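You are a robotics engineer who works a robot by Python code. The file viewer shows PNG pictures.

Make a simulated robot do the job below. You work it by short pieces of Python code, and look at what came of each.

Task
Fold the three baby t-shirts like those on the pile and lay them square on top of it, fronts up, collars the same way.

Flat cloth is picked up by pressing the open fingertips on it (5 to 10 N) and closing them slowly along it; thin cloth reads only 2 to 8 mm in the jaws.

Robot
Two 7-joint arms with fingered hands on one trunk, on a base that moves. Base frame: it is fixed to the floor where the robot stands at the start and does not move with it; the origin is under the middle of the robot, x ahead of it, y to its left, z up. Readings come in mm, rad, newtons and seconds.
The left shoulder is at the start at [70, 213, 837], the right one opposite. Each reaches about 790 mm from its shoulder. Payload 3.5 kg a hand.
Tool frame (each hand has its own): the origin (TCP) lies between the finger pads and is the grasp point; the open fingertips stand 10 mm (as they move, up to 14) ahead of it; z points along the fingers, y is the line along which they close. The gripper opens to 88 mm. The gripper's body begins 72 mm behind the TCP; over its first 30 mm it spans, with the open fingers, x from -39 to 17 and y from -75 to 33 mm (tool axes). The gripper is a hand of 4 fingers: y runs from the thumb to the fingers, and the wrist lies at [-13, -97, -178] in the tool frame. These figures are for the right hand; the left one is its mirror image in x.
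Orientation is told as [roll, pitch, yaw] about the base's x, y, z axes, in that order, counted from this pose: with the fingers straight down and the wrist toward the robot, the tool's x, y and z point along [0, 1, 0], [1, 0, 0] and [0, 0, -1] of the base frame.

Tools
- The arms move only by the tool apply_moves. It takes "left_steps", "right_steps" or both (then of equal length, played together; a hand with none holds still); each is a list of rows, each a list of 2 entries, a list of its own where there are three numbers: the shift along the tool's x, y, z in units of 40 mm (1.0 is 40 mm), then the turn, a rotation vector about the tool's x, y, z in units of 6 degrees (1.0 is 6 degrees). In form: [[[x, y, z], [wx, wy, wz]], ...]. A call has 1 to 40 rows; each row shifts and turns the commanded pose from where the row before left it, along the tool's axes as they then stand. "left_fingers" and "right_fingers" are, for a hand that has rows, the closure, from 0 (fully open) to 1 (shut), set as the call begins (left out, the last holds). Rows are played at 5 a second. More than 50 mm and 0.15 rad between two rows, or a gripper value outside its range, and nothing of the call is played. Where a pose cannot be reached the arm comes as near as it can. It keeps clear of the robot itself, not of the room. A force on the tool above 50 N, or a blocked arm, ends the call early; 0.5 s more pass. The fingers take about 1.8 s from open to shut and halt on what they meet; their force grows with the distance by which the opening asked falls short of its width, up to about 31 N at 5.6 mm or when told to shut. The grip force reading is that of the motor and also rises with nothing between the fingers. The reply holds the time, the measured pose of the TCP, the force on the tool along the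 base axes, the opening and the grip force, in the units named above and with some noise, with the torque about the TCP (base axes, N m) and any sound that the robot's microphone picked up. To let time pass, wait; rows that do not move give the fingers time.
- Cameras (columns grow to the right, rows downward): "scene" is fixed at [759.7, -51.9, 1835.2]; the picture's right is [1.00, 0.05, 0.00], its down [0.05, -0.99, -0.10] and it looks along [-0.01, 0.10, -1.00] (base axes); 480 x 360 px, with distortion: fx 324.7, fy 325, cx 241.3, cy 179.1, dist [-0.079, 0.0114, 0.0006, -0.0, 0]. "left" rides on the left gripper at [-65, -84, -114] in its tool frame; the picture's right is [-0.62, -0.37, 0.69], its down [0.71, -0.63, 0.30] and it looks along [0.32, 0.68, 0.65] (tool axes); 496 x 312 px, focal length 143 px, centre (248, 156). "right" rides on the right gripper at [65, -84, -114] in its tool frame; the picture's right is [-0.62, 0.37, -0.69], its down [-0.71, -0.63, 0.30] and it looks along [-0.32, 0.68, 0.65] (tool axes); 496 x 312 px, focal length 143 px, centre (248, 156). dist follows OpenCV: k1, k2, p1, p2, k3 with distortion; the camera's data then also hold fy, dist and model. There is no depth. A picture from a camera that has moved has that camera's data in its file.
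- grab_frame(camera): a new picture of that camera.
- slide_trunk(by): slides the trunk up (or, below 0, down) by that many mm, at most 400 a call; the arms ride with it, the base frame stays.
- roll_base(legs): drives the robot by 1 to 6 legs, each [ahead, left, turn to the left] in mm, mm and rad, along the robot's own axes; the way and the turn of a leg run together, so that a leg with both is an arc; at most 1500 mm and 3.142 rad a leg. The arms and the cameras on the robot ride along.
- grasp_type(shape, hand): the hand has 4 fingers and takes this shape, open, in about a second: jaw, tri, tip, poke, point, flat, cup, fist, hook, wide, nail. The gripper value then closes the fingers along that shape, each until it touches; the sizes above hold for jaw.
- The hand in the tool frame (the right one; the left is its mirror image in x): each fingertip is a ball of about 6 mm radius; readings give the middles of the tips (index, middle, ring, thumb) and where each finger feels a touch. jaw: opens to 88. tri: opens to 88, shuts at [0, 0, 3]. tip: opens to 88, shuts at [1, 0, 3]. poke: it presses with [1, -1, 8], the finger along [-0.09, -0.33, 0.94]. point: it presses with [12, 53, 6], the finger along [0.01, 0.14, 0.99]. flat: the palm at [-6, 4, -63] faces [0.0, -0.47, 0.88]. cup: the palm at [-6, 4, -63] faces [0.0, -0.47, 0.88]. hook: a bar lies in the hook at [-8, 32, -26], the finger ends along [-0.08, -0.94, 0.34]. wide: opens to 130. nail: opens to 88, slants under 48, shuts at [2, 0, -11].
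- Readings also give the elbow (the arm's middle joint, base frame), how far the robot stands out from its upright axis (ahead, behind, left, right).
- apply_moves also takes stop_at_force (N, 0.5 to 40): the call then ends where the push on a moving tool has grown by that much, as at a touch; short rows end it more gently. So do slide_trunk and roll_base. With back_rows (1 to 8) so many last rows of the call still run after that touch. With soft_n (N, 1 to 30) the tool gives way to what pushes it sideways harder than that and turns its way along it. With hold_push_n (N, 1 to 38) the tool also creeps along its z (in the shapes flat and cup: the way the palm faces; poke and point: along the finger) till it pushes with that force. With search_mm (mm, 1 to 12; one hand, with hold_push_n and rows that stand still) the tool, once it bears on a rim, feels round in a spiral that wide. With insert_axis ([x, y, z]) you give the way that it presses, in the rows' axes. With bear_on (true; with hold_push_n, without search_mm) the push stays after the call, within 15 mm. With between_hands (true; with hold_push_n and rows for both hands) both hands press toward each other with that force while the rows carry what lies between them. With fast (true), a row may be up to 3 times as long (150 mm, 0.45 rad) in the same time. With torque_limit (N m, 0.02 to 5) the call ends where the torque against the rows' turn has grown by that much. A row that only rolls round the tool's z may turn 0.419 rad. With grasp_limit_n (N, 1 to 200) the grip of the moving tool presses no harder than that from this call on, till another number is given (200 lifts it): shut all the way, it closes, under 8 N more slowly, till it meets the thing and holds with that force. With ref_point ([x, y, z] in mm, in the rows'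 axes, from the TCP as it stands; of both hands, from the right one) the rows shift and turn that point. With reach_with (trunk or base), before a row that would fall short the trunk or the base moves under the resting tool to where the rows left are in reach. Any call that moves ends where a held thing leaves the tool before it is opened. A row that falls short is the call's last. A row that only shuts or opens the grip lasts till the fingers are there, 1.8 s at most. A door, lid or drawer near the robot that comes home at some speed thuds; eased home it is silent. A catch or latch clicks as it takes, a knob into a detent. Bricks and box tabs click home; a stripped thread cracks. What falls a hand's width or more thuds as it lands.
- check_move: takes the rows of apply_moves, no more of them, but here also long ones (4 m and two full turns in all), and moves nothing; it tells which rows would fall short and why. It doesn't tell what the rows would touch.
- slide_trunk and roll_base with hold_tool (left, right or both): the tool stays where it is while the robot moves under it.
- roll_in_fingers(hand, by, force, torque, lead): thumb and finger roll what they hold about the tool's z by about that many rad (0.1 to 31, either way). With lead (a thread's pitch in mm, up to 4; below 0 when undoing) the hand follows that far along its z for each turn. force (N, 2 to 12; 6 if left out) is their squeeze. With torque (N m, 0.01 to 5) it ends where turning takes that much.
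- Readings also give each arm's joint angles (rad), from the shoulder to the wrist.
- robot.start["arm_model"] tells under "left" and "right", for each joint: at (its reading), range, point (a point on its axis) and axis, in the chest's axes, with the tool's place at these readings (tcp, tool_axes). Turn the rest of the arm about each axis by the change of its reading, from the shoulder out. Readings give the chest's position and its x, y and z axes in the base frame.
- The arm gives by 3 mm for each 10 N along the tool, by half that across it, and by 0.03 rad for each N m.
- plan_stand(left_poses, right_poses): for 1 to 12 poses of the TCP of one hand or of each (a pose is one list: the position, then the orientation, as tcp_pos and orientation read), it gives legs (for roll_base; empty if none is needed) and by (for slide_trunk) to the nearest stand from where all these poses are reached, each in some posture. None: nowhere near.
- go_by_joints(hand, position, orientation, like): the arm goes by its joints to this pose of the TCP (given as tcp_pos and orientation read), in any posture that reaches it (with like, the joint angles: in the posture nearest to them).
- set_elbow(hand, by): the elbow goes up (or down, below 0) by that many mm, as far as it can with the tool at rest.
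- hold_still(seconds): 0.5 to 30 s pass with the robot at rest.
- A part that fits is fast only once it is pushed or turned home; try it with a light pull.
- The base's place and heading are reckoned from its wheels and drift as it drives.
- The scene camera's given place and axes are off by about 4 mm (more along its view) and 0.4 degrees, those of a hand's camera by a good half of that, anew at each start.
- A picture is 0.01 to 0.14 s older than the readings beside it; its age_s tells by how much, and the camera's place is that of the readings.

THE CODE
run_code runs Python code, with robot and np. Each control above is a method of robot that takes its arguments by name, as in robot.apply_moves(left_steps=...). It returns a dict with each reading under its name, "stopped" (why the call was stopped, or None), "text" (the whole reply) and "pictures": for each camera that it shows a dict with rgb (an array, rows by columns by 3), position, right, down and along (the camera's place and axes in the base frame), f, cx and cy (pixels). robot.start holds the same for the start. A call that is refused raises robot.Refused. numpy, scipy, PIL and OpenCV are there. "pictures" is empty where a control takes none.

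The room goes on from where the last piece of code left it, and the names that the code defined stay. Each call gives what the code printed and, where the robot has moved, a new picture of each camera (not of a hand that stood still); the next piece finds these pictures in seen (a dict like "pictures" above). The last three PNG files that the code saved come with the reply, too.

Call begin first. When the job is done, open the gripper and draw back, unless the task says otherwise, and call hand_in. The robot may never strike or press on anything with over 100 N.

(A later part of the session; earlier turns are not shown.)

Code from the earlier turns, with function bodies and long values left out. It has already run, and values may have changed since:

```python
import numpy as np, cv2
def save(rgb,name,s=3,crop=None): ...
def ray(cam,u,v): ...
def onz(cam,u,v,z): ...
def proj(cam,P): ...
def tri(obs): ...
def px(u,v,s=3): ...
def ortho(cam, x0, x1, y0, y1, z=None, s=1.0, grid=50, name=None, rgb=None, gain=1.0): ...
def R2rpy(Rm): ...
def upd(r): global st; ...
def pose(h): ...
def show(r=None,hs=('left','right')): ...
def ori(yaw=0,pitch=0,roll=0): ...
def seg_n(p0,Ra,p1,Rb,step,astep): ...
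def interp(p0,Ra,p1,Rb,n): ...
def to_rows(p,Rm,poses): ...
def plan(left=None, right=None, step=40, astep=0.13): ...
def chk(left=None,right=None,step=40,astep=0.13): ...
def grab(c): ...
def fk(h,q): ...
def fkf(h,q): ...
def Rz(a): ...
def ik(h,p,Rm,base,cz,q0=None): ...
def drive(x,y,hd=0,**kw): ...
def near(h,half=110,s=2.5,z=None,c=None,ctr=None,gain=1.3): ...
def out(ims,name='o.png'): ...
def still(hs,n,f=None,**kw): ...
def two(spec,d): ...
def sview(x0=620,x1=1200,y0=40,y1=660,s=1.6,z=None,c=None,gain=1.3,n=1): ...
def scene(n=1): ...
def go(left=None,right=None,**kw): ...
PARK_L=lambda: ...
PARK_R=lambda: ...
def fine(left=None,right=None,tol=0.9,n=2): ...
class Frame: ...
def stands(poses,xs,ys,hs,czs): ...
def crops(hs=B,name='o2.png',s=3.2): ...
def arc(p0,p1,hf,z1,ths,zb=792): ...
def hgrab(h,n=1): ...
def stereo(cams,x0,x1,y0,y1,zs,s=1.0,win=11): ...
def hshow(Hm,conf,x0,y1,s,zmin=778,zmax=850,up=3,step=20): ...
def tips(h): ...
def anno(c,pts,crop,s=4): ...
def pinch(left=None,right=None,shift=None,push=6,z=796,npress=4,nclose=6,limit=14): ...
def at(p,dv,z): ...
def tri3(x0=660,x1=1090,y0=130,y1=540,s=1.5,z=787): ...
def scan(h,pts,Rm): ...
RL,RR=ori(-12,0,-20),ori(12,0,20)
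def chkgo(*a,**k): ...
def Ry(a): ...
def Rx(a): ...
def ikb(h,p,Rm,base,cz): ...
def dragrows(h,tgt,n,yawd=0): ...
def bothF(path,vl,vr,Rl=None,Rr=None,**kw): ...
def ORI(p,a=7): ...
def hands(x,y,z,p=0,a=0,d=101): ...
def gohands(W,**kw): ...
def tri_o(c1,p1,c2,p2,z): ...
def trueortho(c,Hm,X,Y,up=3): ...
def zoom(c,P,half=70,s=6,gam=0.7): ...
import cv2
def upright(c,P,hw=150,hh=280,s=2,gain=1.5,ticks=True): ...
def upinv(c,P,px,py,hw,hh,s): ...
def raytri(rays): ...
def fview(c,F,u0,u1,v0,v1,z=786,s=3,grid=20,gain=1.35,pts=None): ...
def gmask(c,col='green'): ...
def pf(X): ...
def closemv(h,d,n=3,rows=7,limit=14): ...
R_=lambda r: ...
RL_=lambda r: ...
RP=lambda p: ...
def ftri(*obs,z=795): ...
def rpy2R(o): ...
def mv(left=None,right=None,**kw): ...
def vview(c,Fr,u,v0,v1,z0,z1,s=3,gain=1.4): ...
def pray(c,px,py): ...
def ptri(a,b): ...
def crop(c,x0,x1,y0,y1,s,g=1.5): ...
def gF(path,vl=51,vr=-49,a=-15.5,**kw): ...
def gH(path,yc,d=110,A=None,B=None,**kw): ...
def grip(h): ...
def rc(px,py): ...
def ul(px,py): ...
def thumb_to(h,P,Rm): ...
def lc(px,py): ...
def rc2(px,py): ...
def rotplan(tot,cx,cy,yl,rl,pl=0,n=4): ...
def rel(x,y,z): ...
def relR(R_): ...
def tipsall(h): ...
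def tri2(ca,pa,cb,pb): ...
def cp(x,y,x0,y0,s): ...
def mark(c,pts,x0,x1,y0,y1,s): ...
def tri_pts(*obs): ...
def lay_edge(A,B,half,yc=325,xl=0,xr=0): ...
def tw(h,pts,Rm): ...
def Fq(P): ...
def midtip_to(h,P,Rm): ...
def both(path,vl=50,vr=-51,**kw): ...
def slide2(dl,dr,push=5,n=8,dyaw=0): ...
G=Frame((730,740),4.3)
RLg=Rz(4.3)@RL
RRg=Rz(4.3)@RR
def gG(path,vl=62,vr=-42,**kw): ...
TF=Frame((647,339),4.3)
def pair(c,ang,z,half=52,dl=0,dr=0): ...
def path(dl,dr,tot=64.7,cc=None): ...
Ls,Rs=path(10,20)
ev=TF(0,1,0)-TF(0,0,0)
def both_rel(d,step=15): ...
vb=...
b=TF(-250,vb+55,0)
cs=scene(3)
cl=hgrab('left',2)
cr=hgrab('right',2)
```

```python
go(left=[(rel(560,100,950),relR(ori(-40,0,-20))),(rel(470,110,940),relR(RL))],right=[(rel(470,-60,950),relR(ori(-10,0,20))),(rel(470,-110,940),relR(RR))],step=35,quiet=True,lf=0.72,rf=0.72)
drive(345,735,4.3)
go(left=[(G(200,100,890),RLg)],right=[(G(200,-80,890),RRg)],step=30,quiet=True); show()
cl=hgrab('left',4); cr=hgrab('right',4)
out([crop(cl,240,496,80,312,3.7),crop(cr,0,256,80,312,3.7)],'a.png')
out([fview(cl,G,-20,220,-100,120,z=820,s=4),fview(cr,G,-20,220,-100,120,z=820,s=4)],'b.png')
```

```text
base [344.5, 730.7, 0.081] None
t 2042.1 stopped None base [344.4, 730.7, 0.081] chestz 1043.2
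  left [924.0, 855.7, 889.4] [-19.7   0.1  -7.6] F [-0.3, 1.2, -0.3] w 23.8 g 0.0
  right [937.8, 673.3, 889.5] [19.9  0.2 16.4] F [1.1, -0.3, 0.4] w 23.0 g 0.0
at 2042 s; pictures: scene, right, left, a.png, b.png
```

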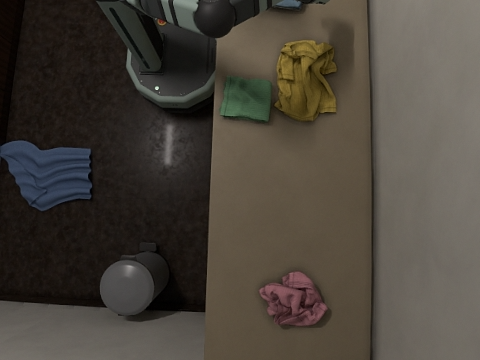

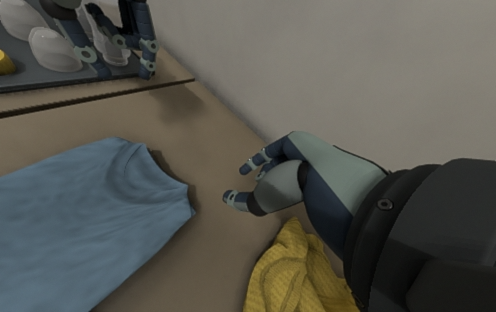

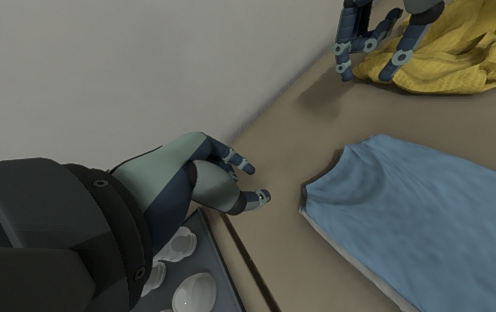

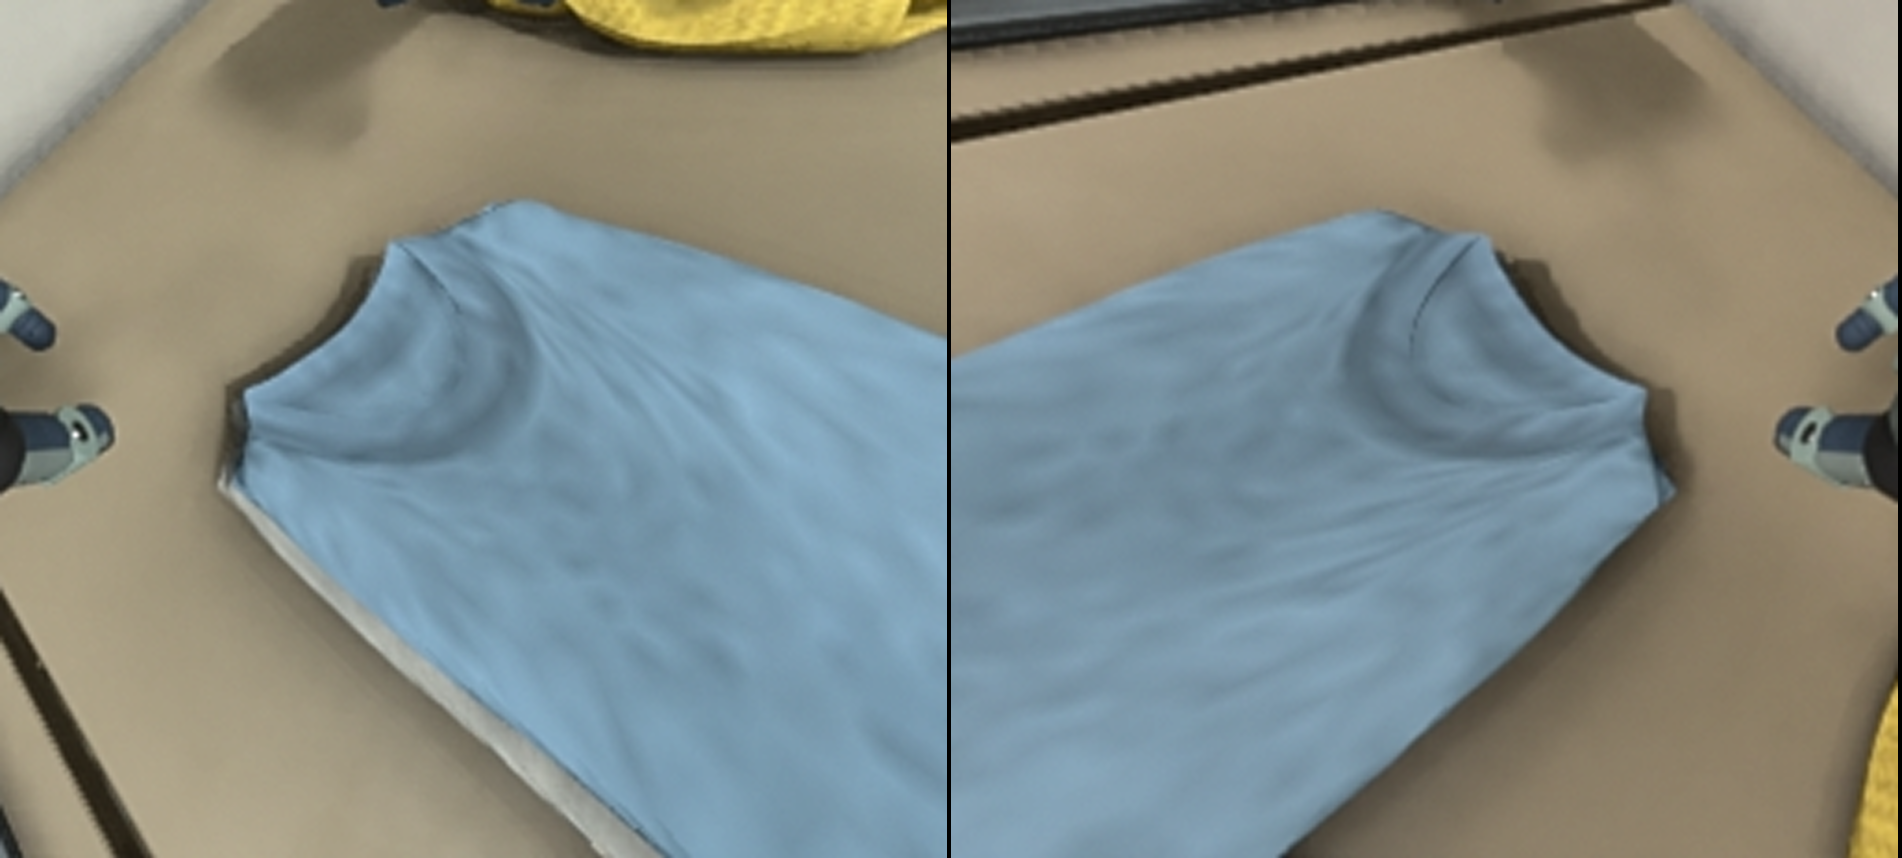

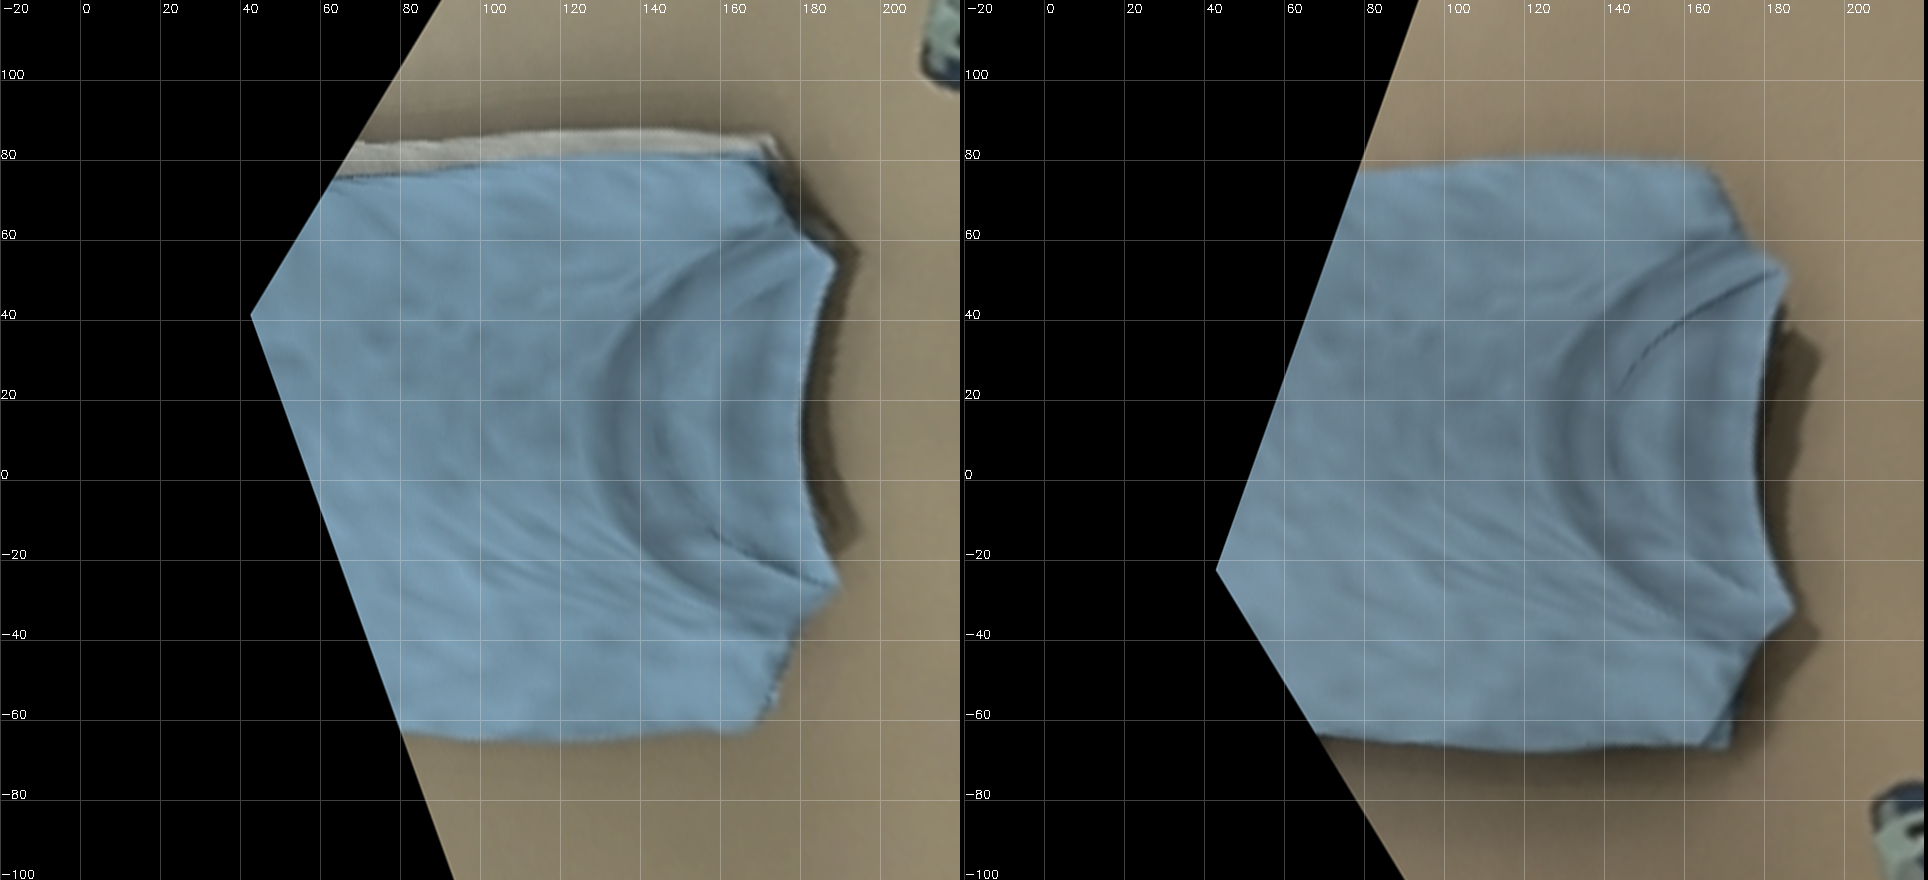

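```python
go(left=[(rel(440,110,930),relR(RL))],right=[(rel(440,-110,930),relR(RR))],step=35,quiet=True,lf=0.97,rf=0.97)
b=TF(-345,0,0); drive(b[0],b[1],4.3)
go(left=[(TF(90,60,870),RLg)],right=[(TF(90,-60,870),RRg)],step=30,quiet=True); show()
cl=hgrab('left',3); cr=hgrab('right',3)
pp=list(tips('left'))+list(tips('right'))
out([fview(cl,TF,-40,220,-110,110,z=782,s=3.5,pts=pp),fview(cr,TF,-40,220,-110,110,z=782,s=3.5,pts=pp)],'a.png')
out([fview(cl,TF,-40,220,-110,110,z=802,s=3.5,pts=pp),fview(cr,TF,-40,220,-110,110,z=802,s=3.5,pts=pp)],'b.png')
```

```text
base [304.3, 314.0, 0.086] None
t 2047.6 stopped None base [304.3, 313.9, 0.086] chestz 1042.1
  left [731.6, 406.6, 870.1] [-20.1  -0.1  -7.6] F [-0.3, 0.1, 0.0] w 1.7 g 0.0
  right [741.6, 285.8, 870.4] [20.   0.1 16.6] F [-0.1, -0.5, -0.4] w 1.3 g 0.0
at 2048 s; pictures: scene, right, left, a.png, b.png
```

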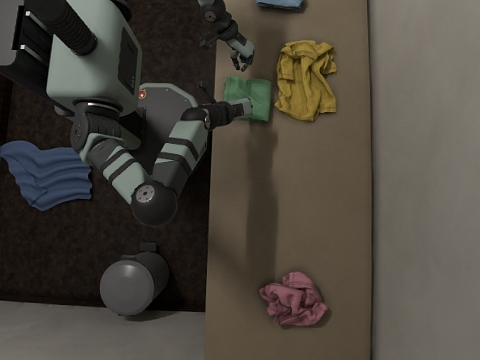

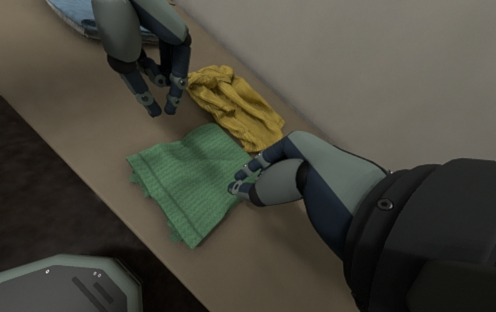

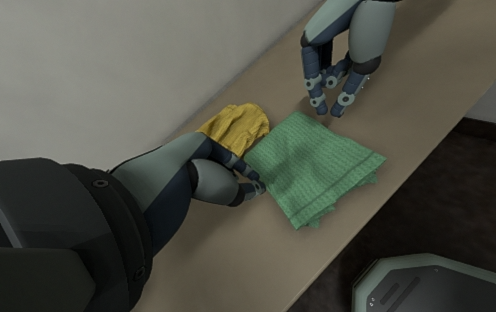

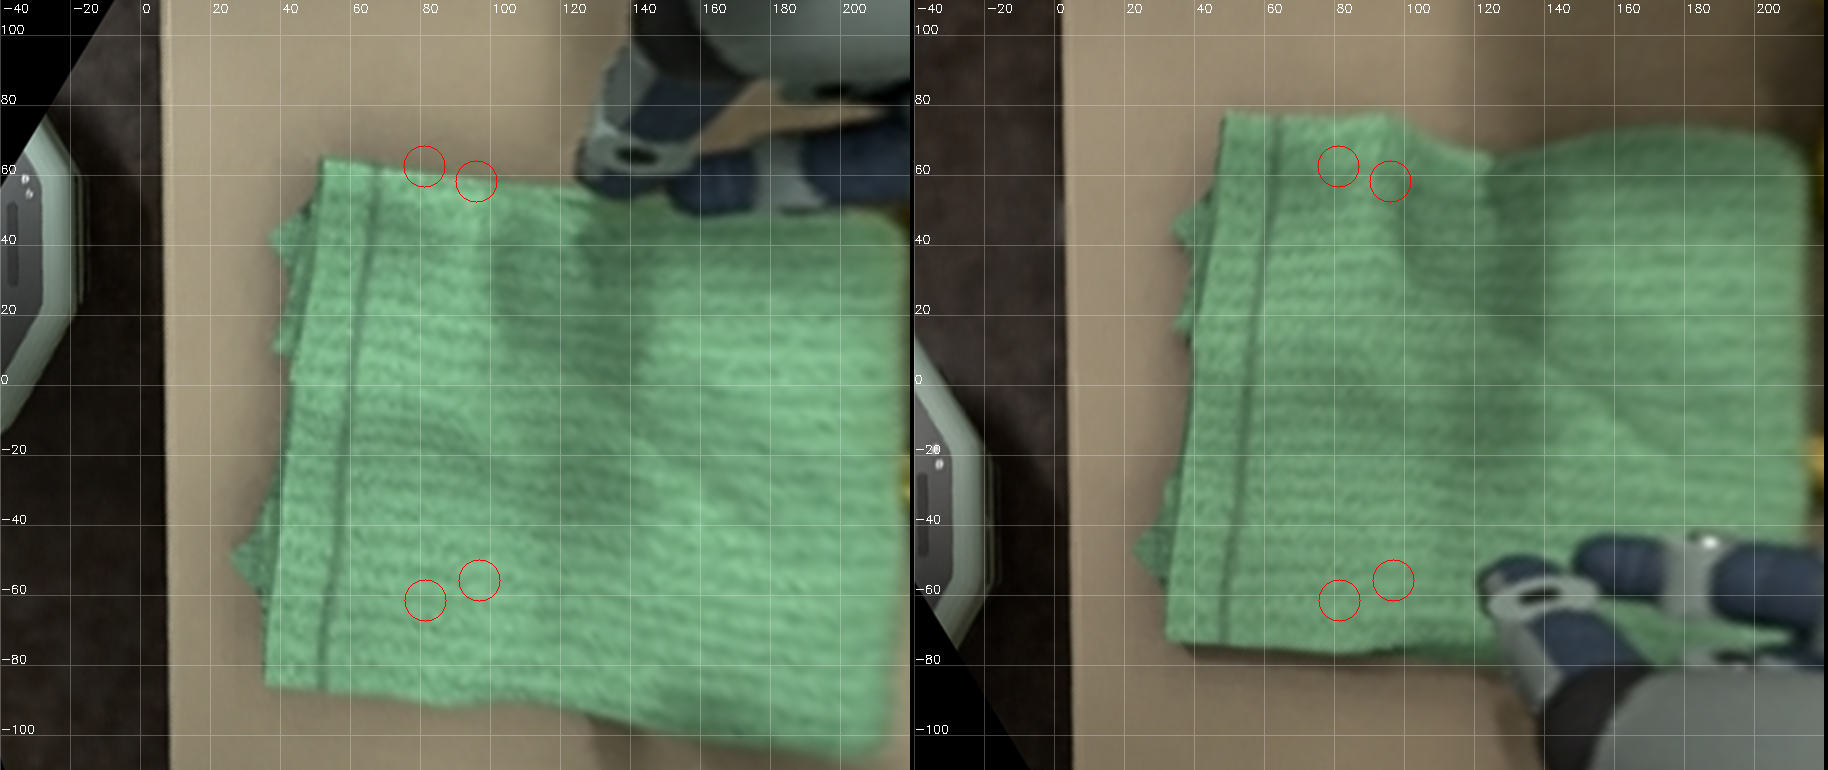

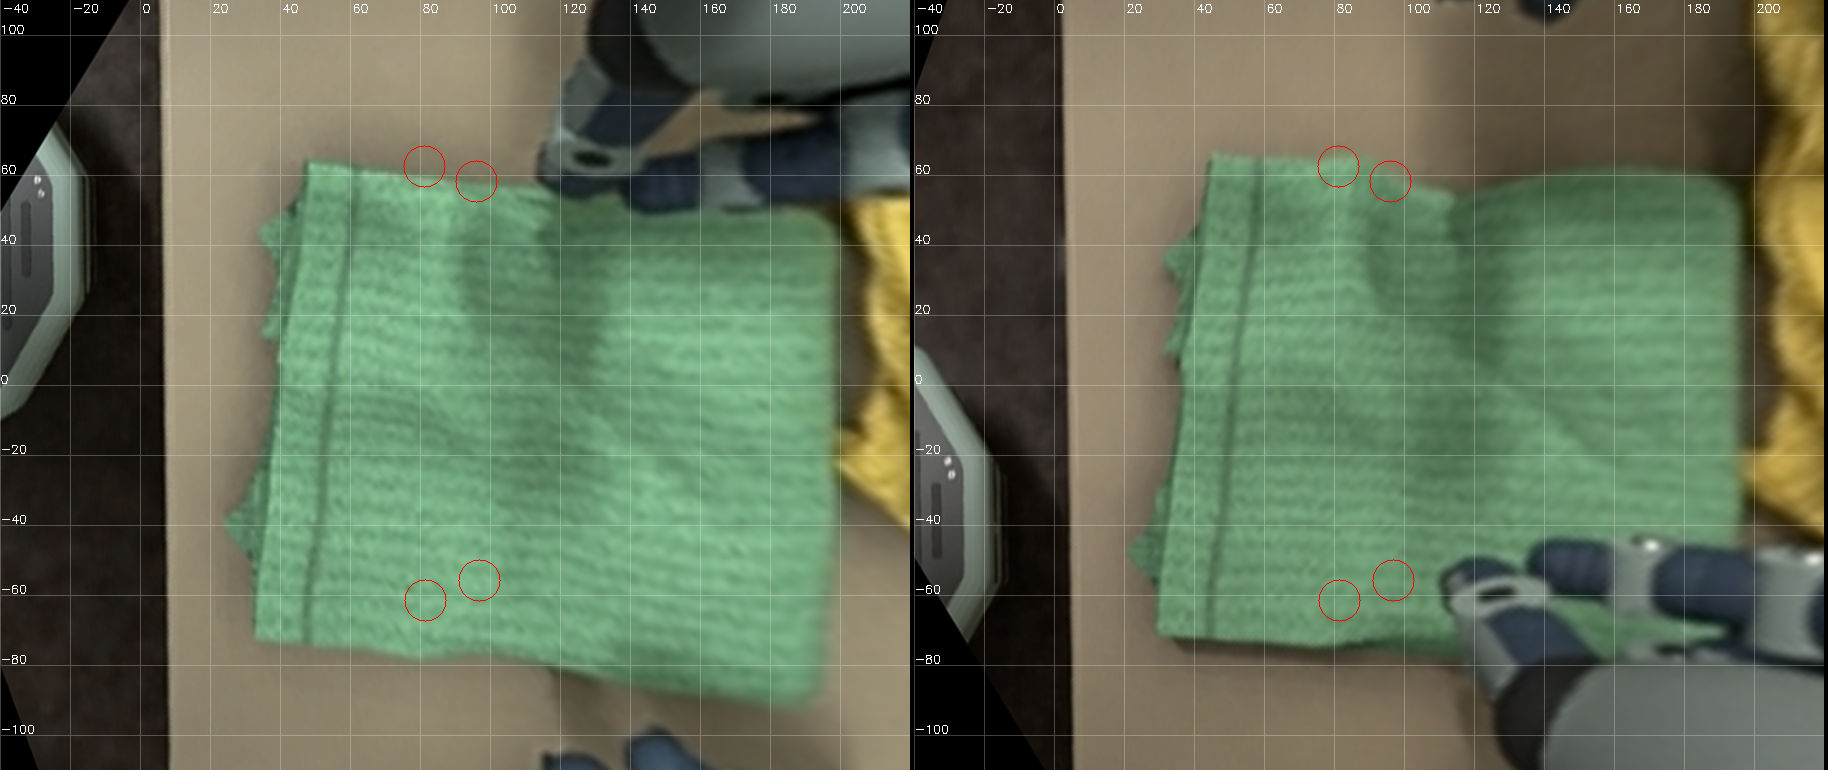

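```python
go(left=[(TF(104,34,830),RLg),(TF(104,34,801),RLg)],right=[(TF(94,-53,830),RRg),(TF(94,-53,801),RRg)],step=15,quiet=True)
still(('left','right'),8,hold_push_n=5.5); show()
eu=TF(1,0,0)-TF(0,0,0)
slide2(-66*eu+4*ev,-56*eu+4*ev,push=5.5,n=16,dyaw=6)
cl=hgrab('left',2); cr=hgrab('right',2)
out([crop(cl,180,446,60,292,3.5),crop(cr,50,316,60,292,3.5)],'a.png')
out([fview(cl,TF,-80,180,-110,110,z=783,s=3),fview(cr,TF,-80,180,-110,110,z=783,s=3)],'b.png')
```

```text
t 2051.6 stopped None base [304.2, 314.0, 0.086] chestz 1042.5
  left [748.9, 377.4, 794.0] [-20.1  -0.1  -7.6] F [-1.5, 1.1, 5.1] w 4.8 g 11.6
  right [745.0, 294.7, 796.4] [20.1 -0.4 16.2] F [0.3, 0.0, 2.2] w 5.0 g 12.0
t 2055.4 stopped None base [304.3, 314.0, 0.086] chestz 1042.5
  left [684.2, 373.1, 794.5] [-20.1  -0.3  -1.5] F [2.0, 0.1, 5.9] w 0.0 g 0.5
  right [689.6, 291.9, 795.9] [19.9 -0.4 21.8] F [1.2, -0.6, 4.3] w 5.7 g 12.1
at 2055 s; pictures: scene, right, left, a.png, b.png
```

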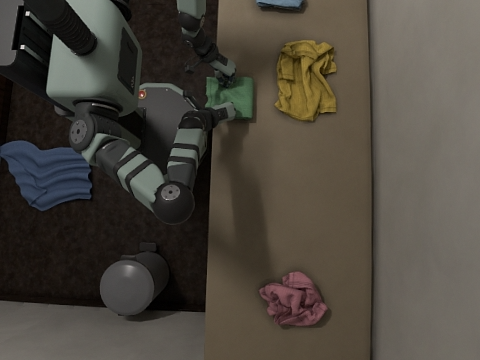

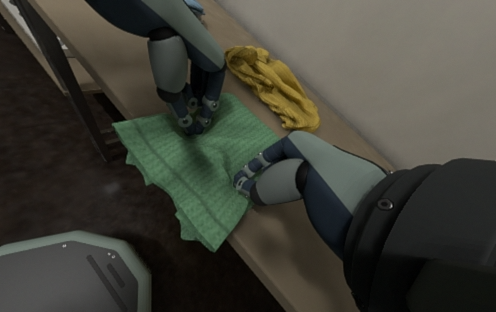

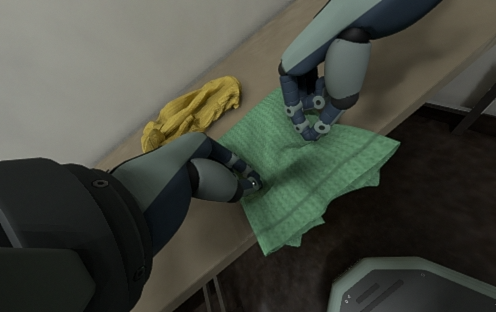

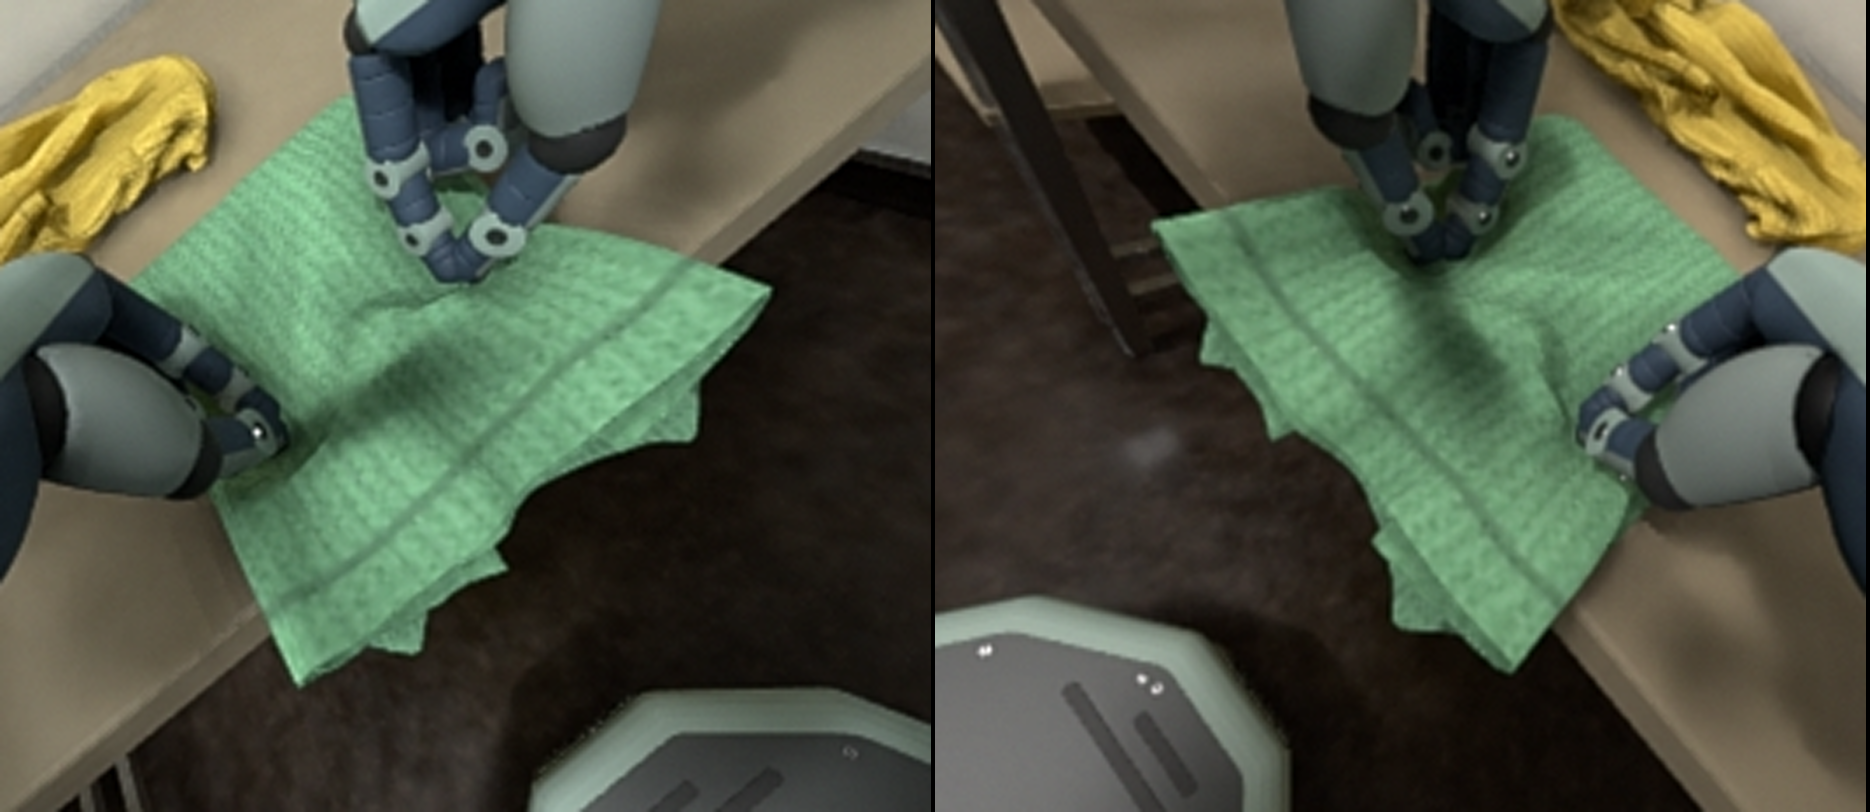

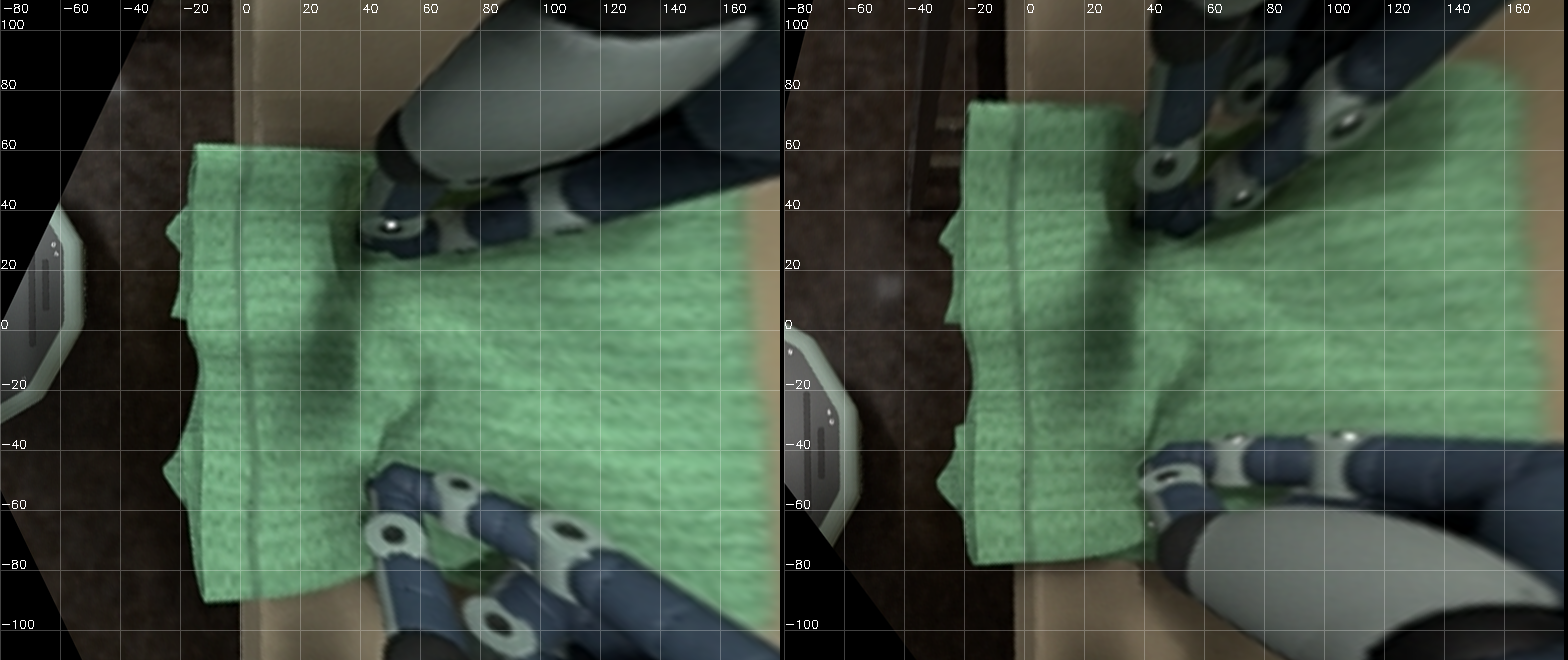

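```python
slide2(-18*eu,-18*eu,push=5.5,n=5)
pl,Rl_=pose('left'); pr,Rr_=pose('right')
mv(left=[(pl+[0,0,6],Rl_)],right=[(pr+[0,0,6],Rr_)],step=6,quiet=True,lf=0.8,rf=0.8)
still(('left','right'),3); show()
mv(left=[(pl+[0,0,50],Rl_)],right=[(pr+[0,0,50],Rr_)],step=15,quiet=True); show()
b=TF(-470,-8,0); drive(b[0],b[1],4.3,hold_tool='both')
def ORG(p,yaw=12,roll=20): return Rz(4.3)@Ry(p)@ori(-yaw,0,-roll), Rz(4.3)@Ry(p)@ori(yaw,0,roll)
A,B=ORG(-65)
print(np.round(A[:,1],2),np.round(A[:,2],2))
print(chk(left=[(TF(-70,50,850),ORG(-35)[0]),(TF(-75,45,790),A),(TF(-5,40,790),A)],right=[(TF(-70,-66,850),ORG(-35)[1]),(TF(-75,-61,790),B),(TF(-5,-56,790),B)])['text'])
cl=hgrab('left',2); cr=hgrab('right',2)
out([fview(cl,TF,-80,180,-110,110,z=783,s=3),fview(cr,TF,-80,180,-110,110,z=783,s=3)],'b.png')
```

```text
t 2056.8 stopped None base [304.3, 314.0, 0.086] chestz 1042.5
  left [665.9, 371.5, 796.7] [-20.   -0.6  -1.6] F [1.9, 1.3, 5.8] w 0.0 g 0.7
  right [671.7, 291.0, 795.9] [20.  -0.4 21.8] F [2.3, 0.7, 5.2] w 5.7 g 12.1
t 2059.6 stopped None base [304.3, 314.0, 0.086] chestz 1042.4
  left [662.8, 371.9, 800.1] [-19.9  -0.1  -1.7] F [0.6, -0.5, 0.8] w 9.7 g 0.9
  right [669.4, 292.1, 798.7] [19.8 -0.1 21.9] F [0.8, -0.6, 1.0] w 10.6 g 1.2
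t 2060.7 stopped stopped in row 3 (left hand): the held thing left the tool; the commanded pose is now the measured one base [304.3, 314.0, 0.086] chestz 1042.1
  left [666.1, 371.7, 812.7] [-19.9  -0.1  -1.7] F [0.6, 0.3, 0.2] w 18.4 g 0.1
  right [672.0, 290.4, 816.8] [19.8 -0.1 21.9] F [-0.6, 0.2, -0.3] w 16.9 g 0.0
base [178.8, 294.9, 0.09] None
[ 0.43 -0.18  0.89] [ 0.84 -0.27 -0.46]
left hand would fall short: row 4, 5, 6, 7, 8, 9, 10 (row 4: joint 4 at its end (1 is at the shoulder); short by 6.0 mm and 0.035 rad; another posture of the arm reaches the last pose; with reach_with the robot looks for a place from which the rows are in reach)
right hand would fall short: row 4, 5, 6, 7, 8, 9 (row 4: joint 4 at its end (1 is at the shoulder); short by 7.0 mm and 0.035 rad; another posture of the arm reaches the last pose; with reach_with the robot looks for a place from which the rows are in reach)
left fingertips at the last pose, as now bent (base frame): [[647.0, 376.0, 801.0], [606.0, 397.0, 805.0], [603.0, 413.0, 806.0], [633.0, 382.0, 775.0]]
right fingertips at the last pose, as now bent (base frame): [[653.0, 287.0, 801.0], [615.0, 260.0, 806.0], [615.0, 244.0, 807.0], [641.0, 280.0, 775.0]]
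at 2064 s; pictures: scene, right, left, b.png
```

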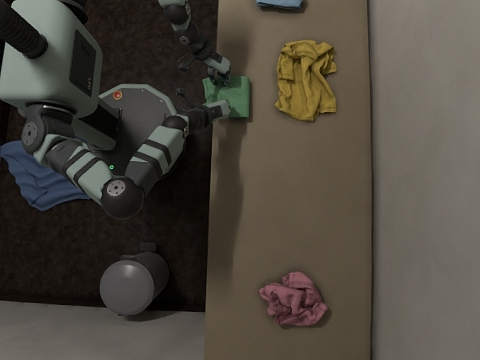

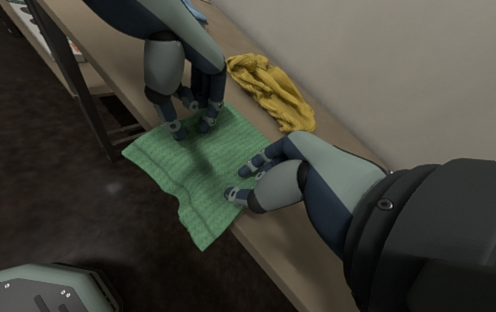

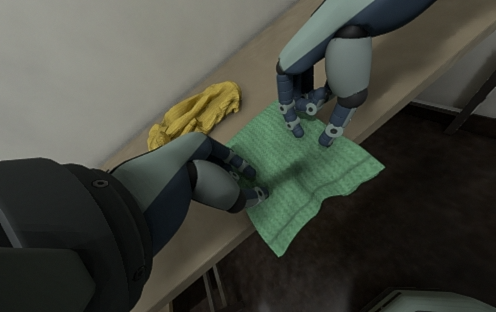

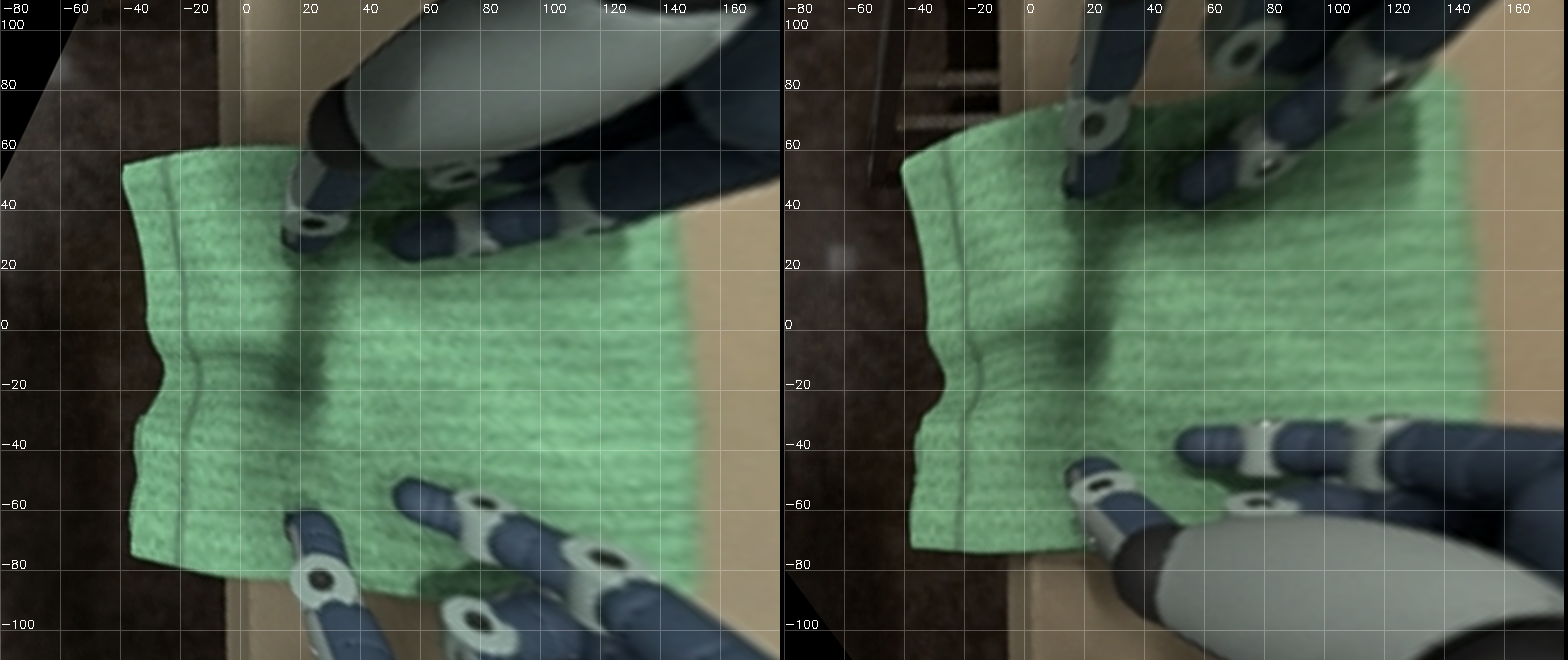

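```python
still(('left','right'),3,f=0.3)
upd(robot.slide_trunk(by=140)); show()
Lw=[(TF(-60,60,900),ORG(-30)[0]),(TF(-100,60,810),A)]; Rw=[(TF(-60,-76,900),ORG(-30)[1]),(TF(-100,-76,810),B)]
print(chk(left=Lw+[(TF(-60,40,775),A),(TF(-10,40,785),A)],right=Rw+[(TF(-60,-56,775),B),(TF(-10,-56,785),B)])['text'])
```

```text
t 2068.3 stopped None base [178.9, 294.9, 0.09] chestz 1182.9
  left [664.1, 371.3, 952.6] [-19.9  -0.2  -1.8] F [1.3, -0.7, -0.2] w 60.2 g 0.0
  right [671.4, 290.6, 954.9] [19.8 -0.1 21.8] F [-1.4, -1.2, -0.4] w 61.7 g 0.2
every row is in reach
left fingertips at the last pose, as now bent (base frame): [[652.0, 370.0, 817.0], [602.0, 395.0, 802.0], [600.0, 411.0, 803.0], [620.0, 384.0, 752.0]]
right fingertips at the last pose, as now bent (base frame): [[657.0, 292.0, 816.0], [611.0, 259.0, 802.0], [611.0, 243.0, 803.0], [628.0, 274.0, 751.0]]
at 2068 s; pictures: scene, right, left
```

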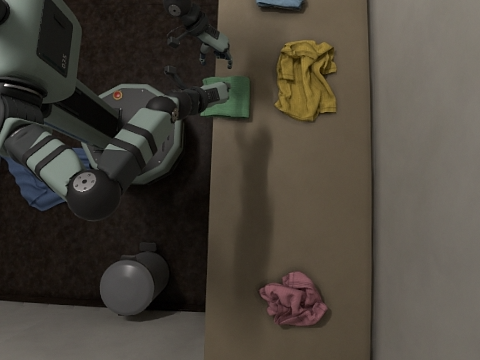

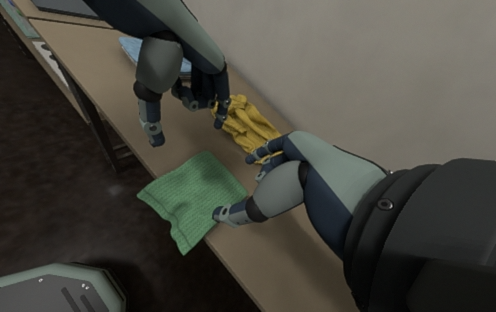

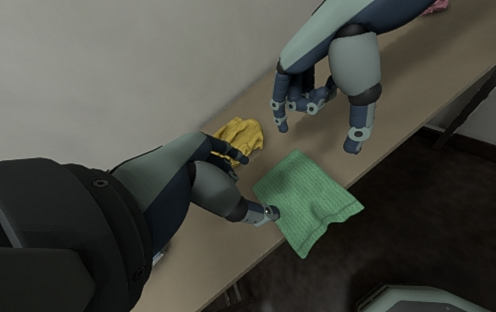

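```python
go(left=Lw,right=Rw,step=25,quiet=True); show()
cl=hgrab('left',3); cr=hgrab('right',3)
out([cl['rgb'],cr['rgb']],'a.png')
out([crop(cl,200,400,90,270,4.7),crop(cr,96,296,90,270,4.7)],'b.png')
def Tq(P,Fr=None): Fr=Fr or TF; return np.r_[Fr.inv(np.array(P)[:2]),P[2]].round(1)
print(Tq(cl['position']),Tq(cr['position']))
```

```text
t 2071.8 stopped None base [178.9, 294.9, 0.09] chestz 1182.6
  left [542.6, 390.4, 812.4] [  4.2 -62.6 -22.5] F [-0.1, 0.6, -0.3] w 60.3 g 0.1
  right [552.8, 256.2, 811.5] [ -3.6 -62.6  30.5] F [-0.2, -0.3, -0.2] w 61.5 g 0.0
[-253.4   55.8  787.8] [-252.1  -69.8  786.3]
at 2072 s; pictures: scene, right, left, a.png, b.png
```

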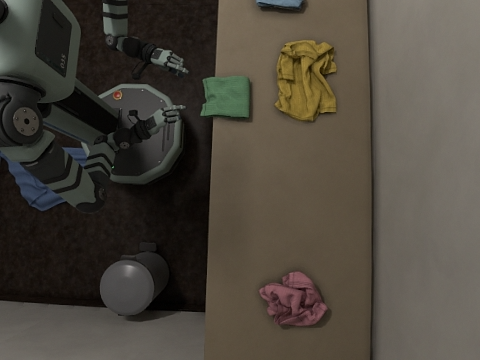

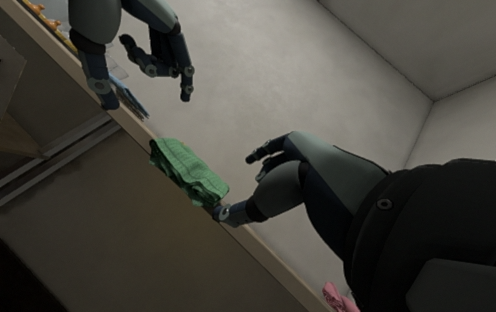

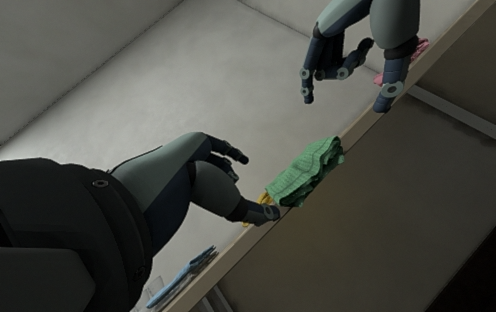

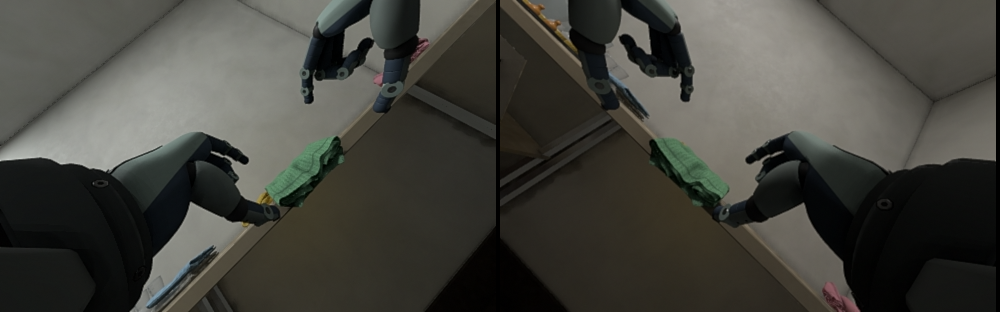

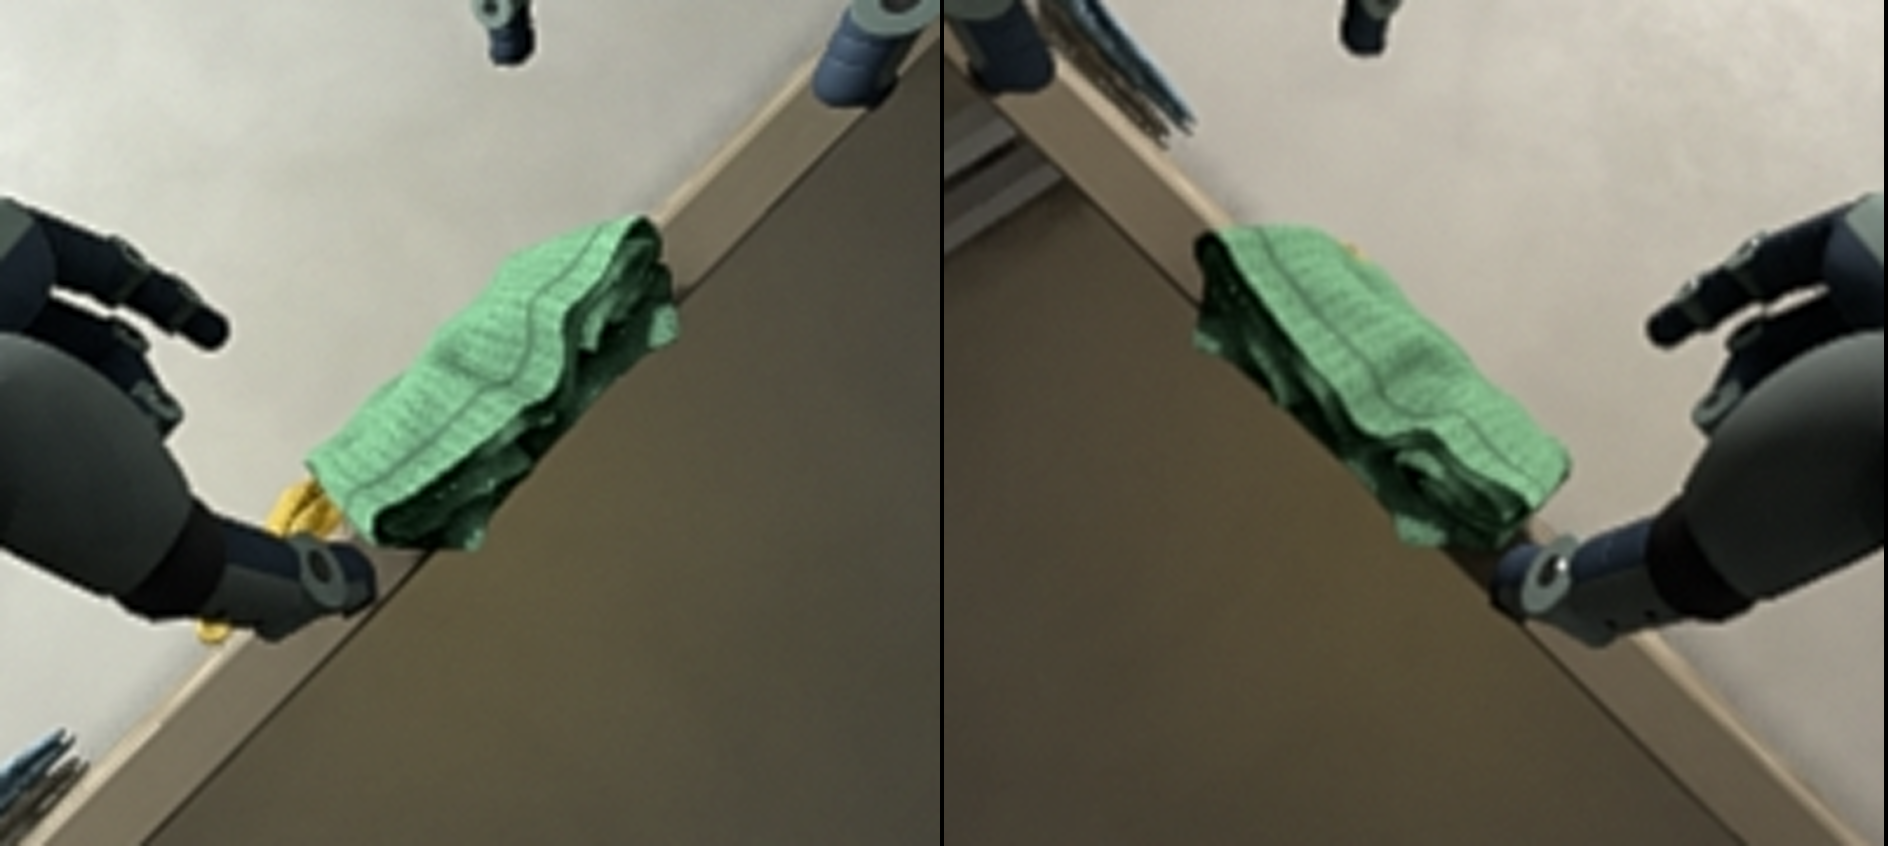

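```python
def T2(pa,pb,oa=(200,90),ob=(96,90),s=4.7,off=944):
    r=tri2(cl,(oa[0]+pa[0]/s,oa[1]+pa[1]/s),cr,(ob[0]+(pb[0]-off)/s,ob[1]+pb[1]/s)); return Tq(r[0]),r[1]
print('ltip',T2((478,548),(1198,343)),'rtip',T2((675,338),(1402,540)))
print('lhem',T2((372,520),(1212,232)),'rhem',T2((645,217),(1528,510)))
def vview(c,Fr,u,v0,v1,z0,z1,s=4,grid=20,gain=1.6,pts=()):
    vs=np.arange(v1,v0,-1/s); zs=np.arange(z1,z0,-1/s); V,Zz=np.meshgrid(vs,zs)
    o=Fr(u,0,0); e=Fr(0,1,0)-Fr(0,0,0); Q=o+V[...,None]*e; Q[...,2]=Zz
    uv=np.asarray(proj(c,Q.reshape(-1,3)))
    if uv.shape[0]==2 and uv.shape[1]!=2: uv=uv.T
    uv=uv[:,:2].reshape(V.shape+(2,)).astype(np.float32)
    im=np.ascontiguousarray(cv2.remap(np.clip(c['rgb'].astype(np.float32)*gain,0,255).astype(np.uint8),uv[...,0],uv[...,1],cv2.INTER_CUBIC)); ov=im.copy()
    for v in range(int(np.ceil(v0/grid))*grid,int(v1),grid):
        x=int((v1-v)*s); cv2.line(ov,(x,0),(x,im.shape[0]),(255,255,255),1)
        for I in (im,ov): cv2.putText(I,str(v),(x+2,12),cv2.FONT_HERSHEY_SIMPLEX,0.4,(255,255,255),1)
    for z in range(int(np.ceil(z0/grid))*grid,int(z1),grid):
        y=int((z1-z)*s); cv2.line(ov,(0,y),(im.shape[1],y),(255,255,255),1)
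        for I in (im,ov): cv2.putText(I,str(z),(0,y-2),cv2.FONT_HERSHEY_SIMPLEX,0.4,(255,255,255),1)
    im=cv2.addWeighted(ov,0.25,im,0.75,0)
    for q in pts:
        v=Fr.inv(q[:2])[1]; cv2.circle(im,(int((v1-v)*s),int((z1-q[2])*s)),int(6*s),(255,0,0),1)
    return im
out([vview(cl,TF,-25,-120,110,720,840),vview(cr,TF,-25,-120,110,720,840)],'a.png')
```

```text
ltip (array([-30.5,  37.3, 752.1]), [0.9, 0.9]) rtip (array([-34.7, -49.7, 754.6]), [1.3, 1.3])
lhem (array([-45. ,  54.6, 778.6]), [1.5, 1.5]) rhem (array([-42.3, -70.4, 785.1]), [1.5, 1.5])
at 2072 s; pictures: a.png
```

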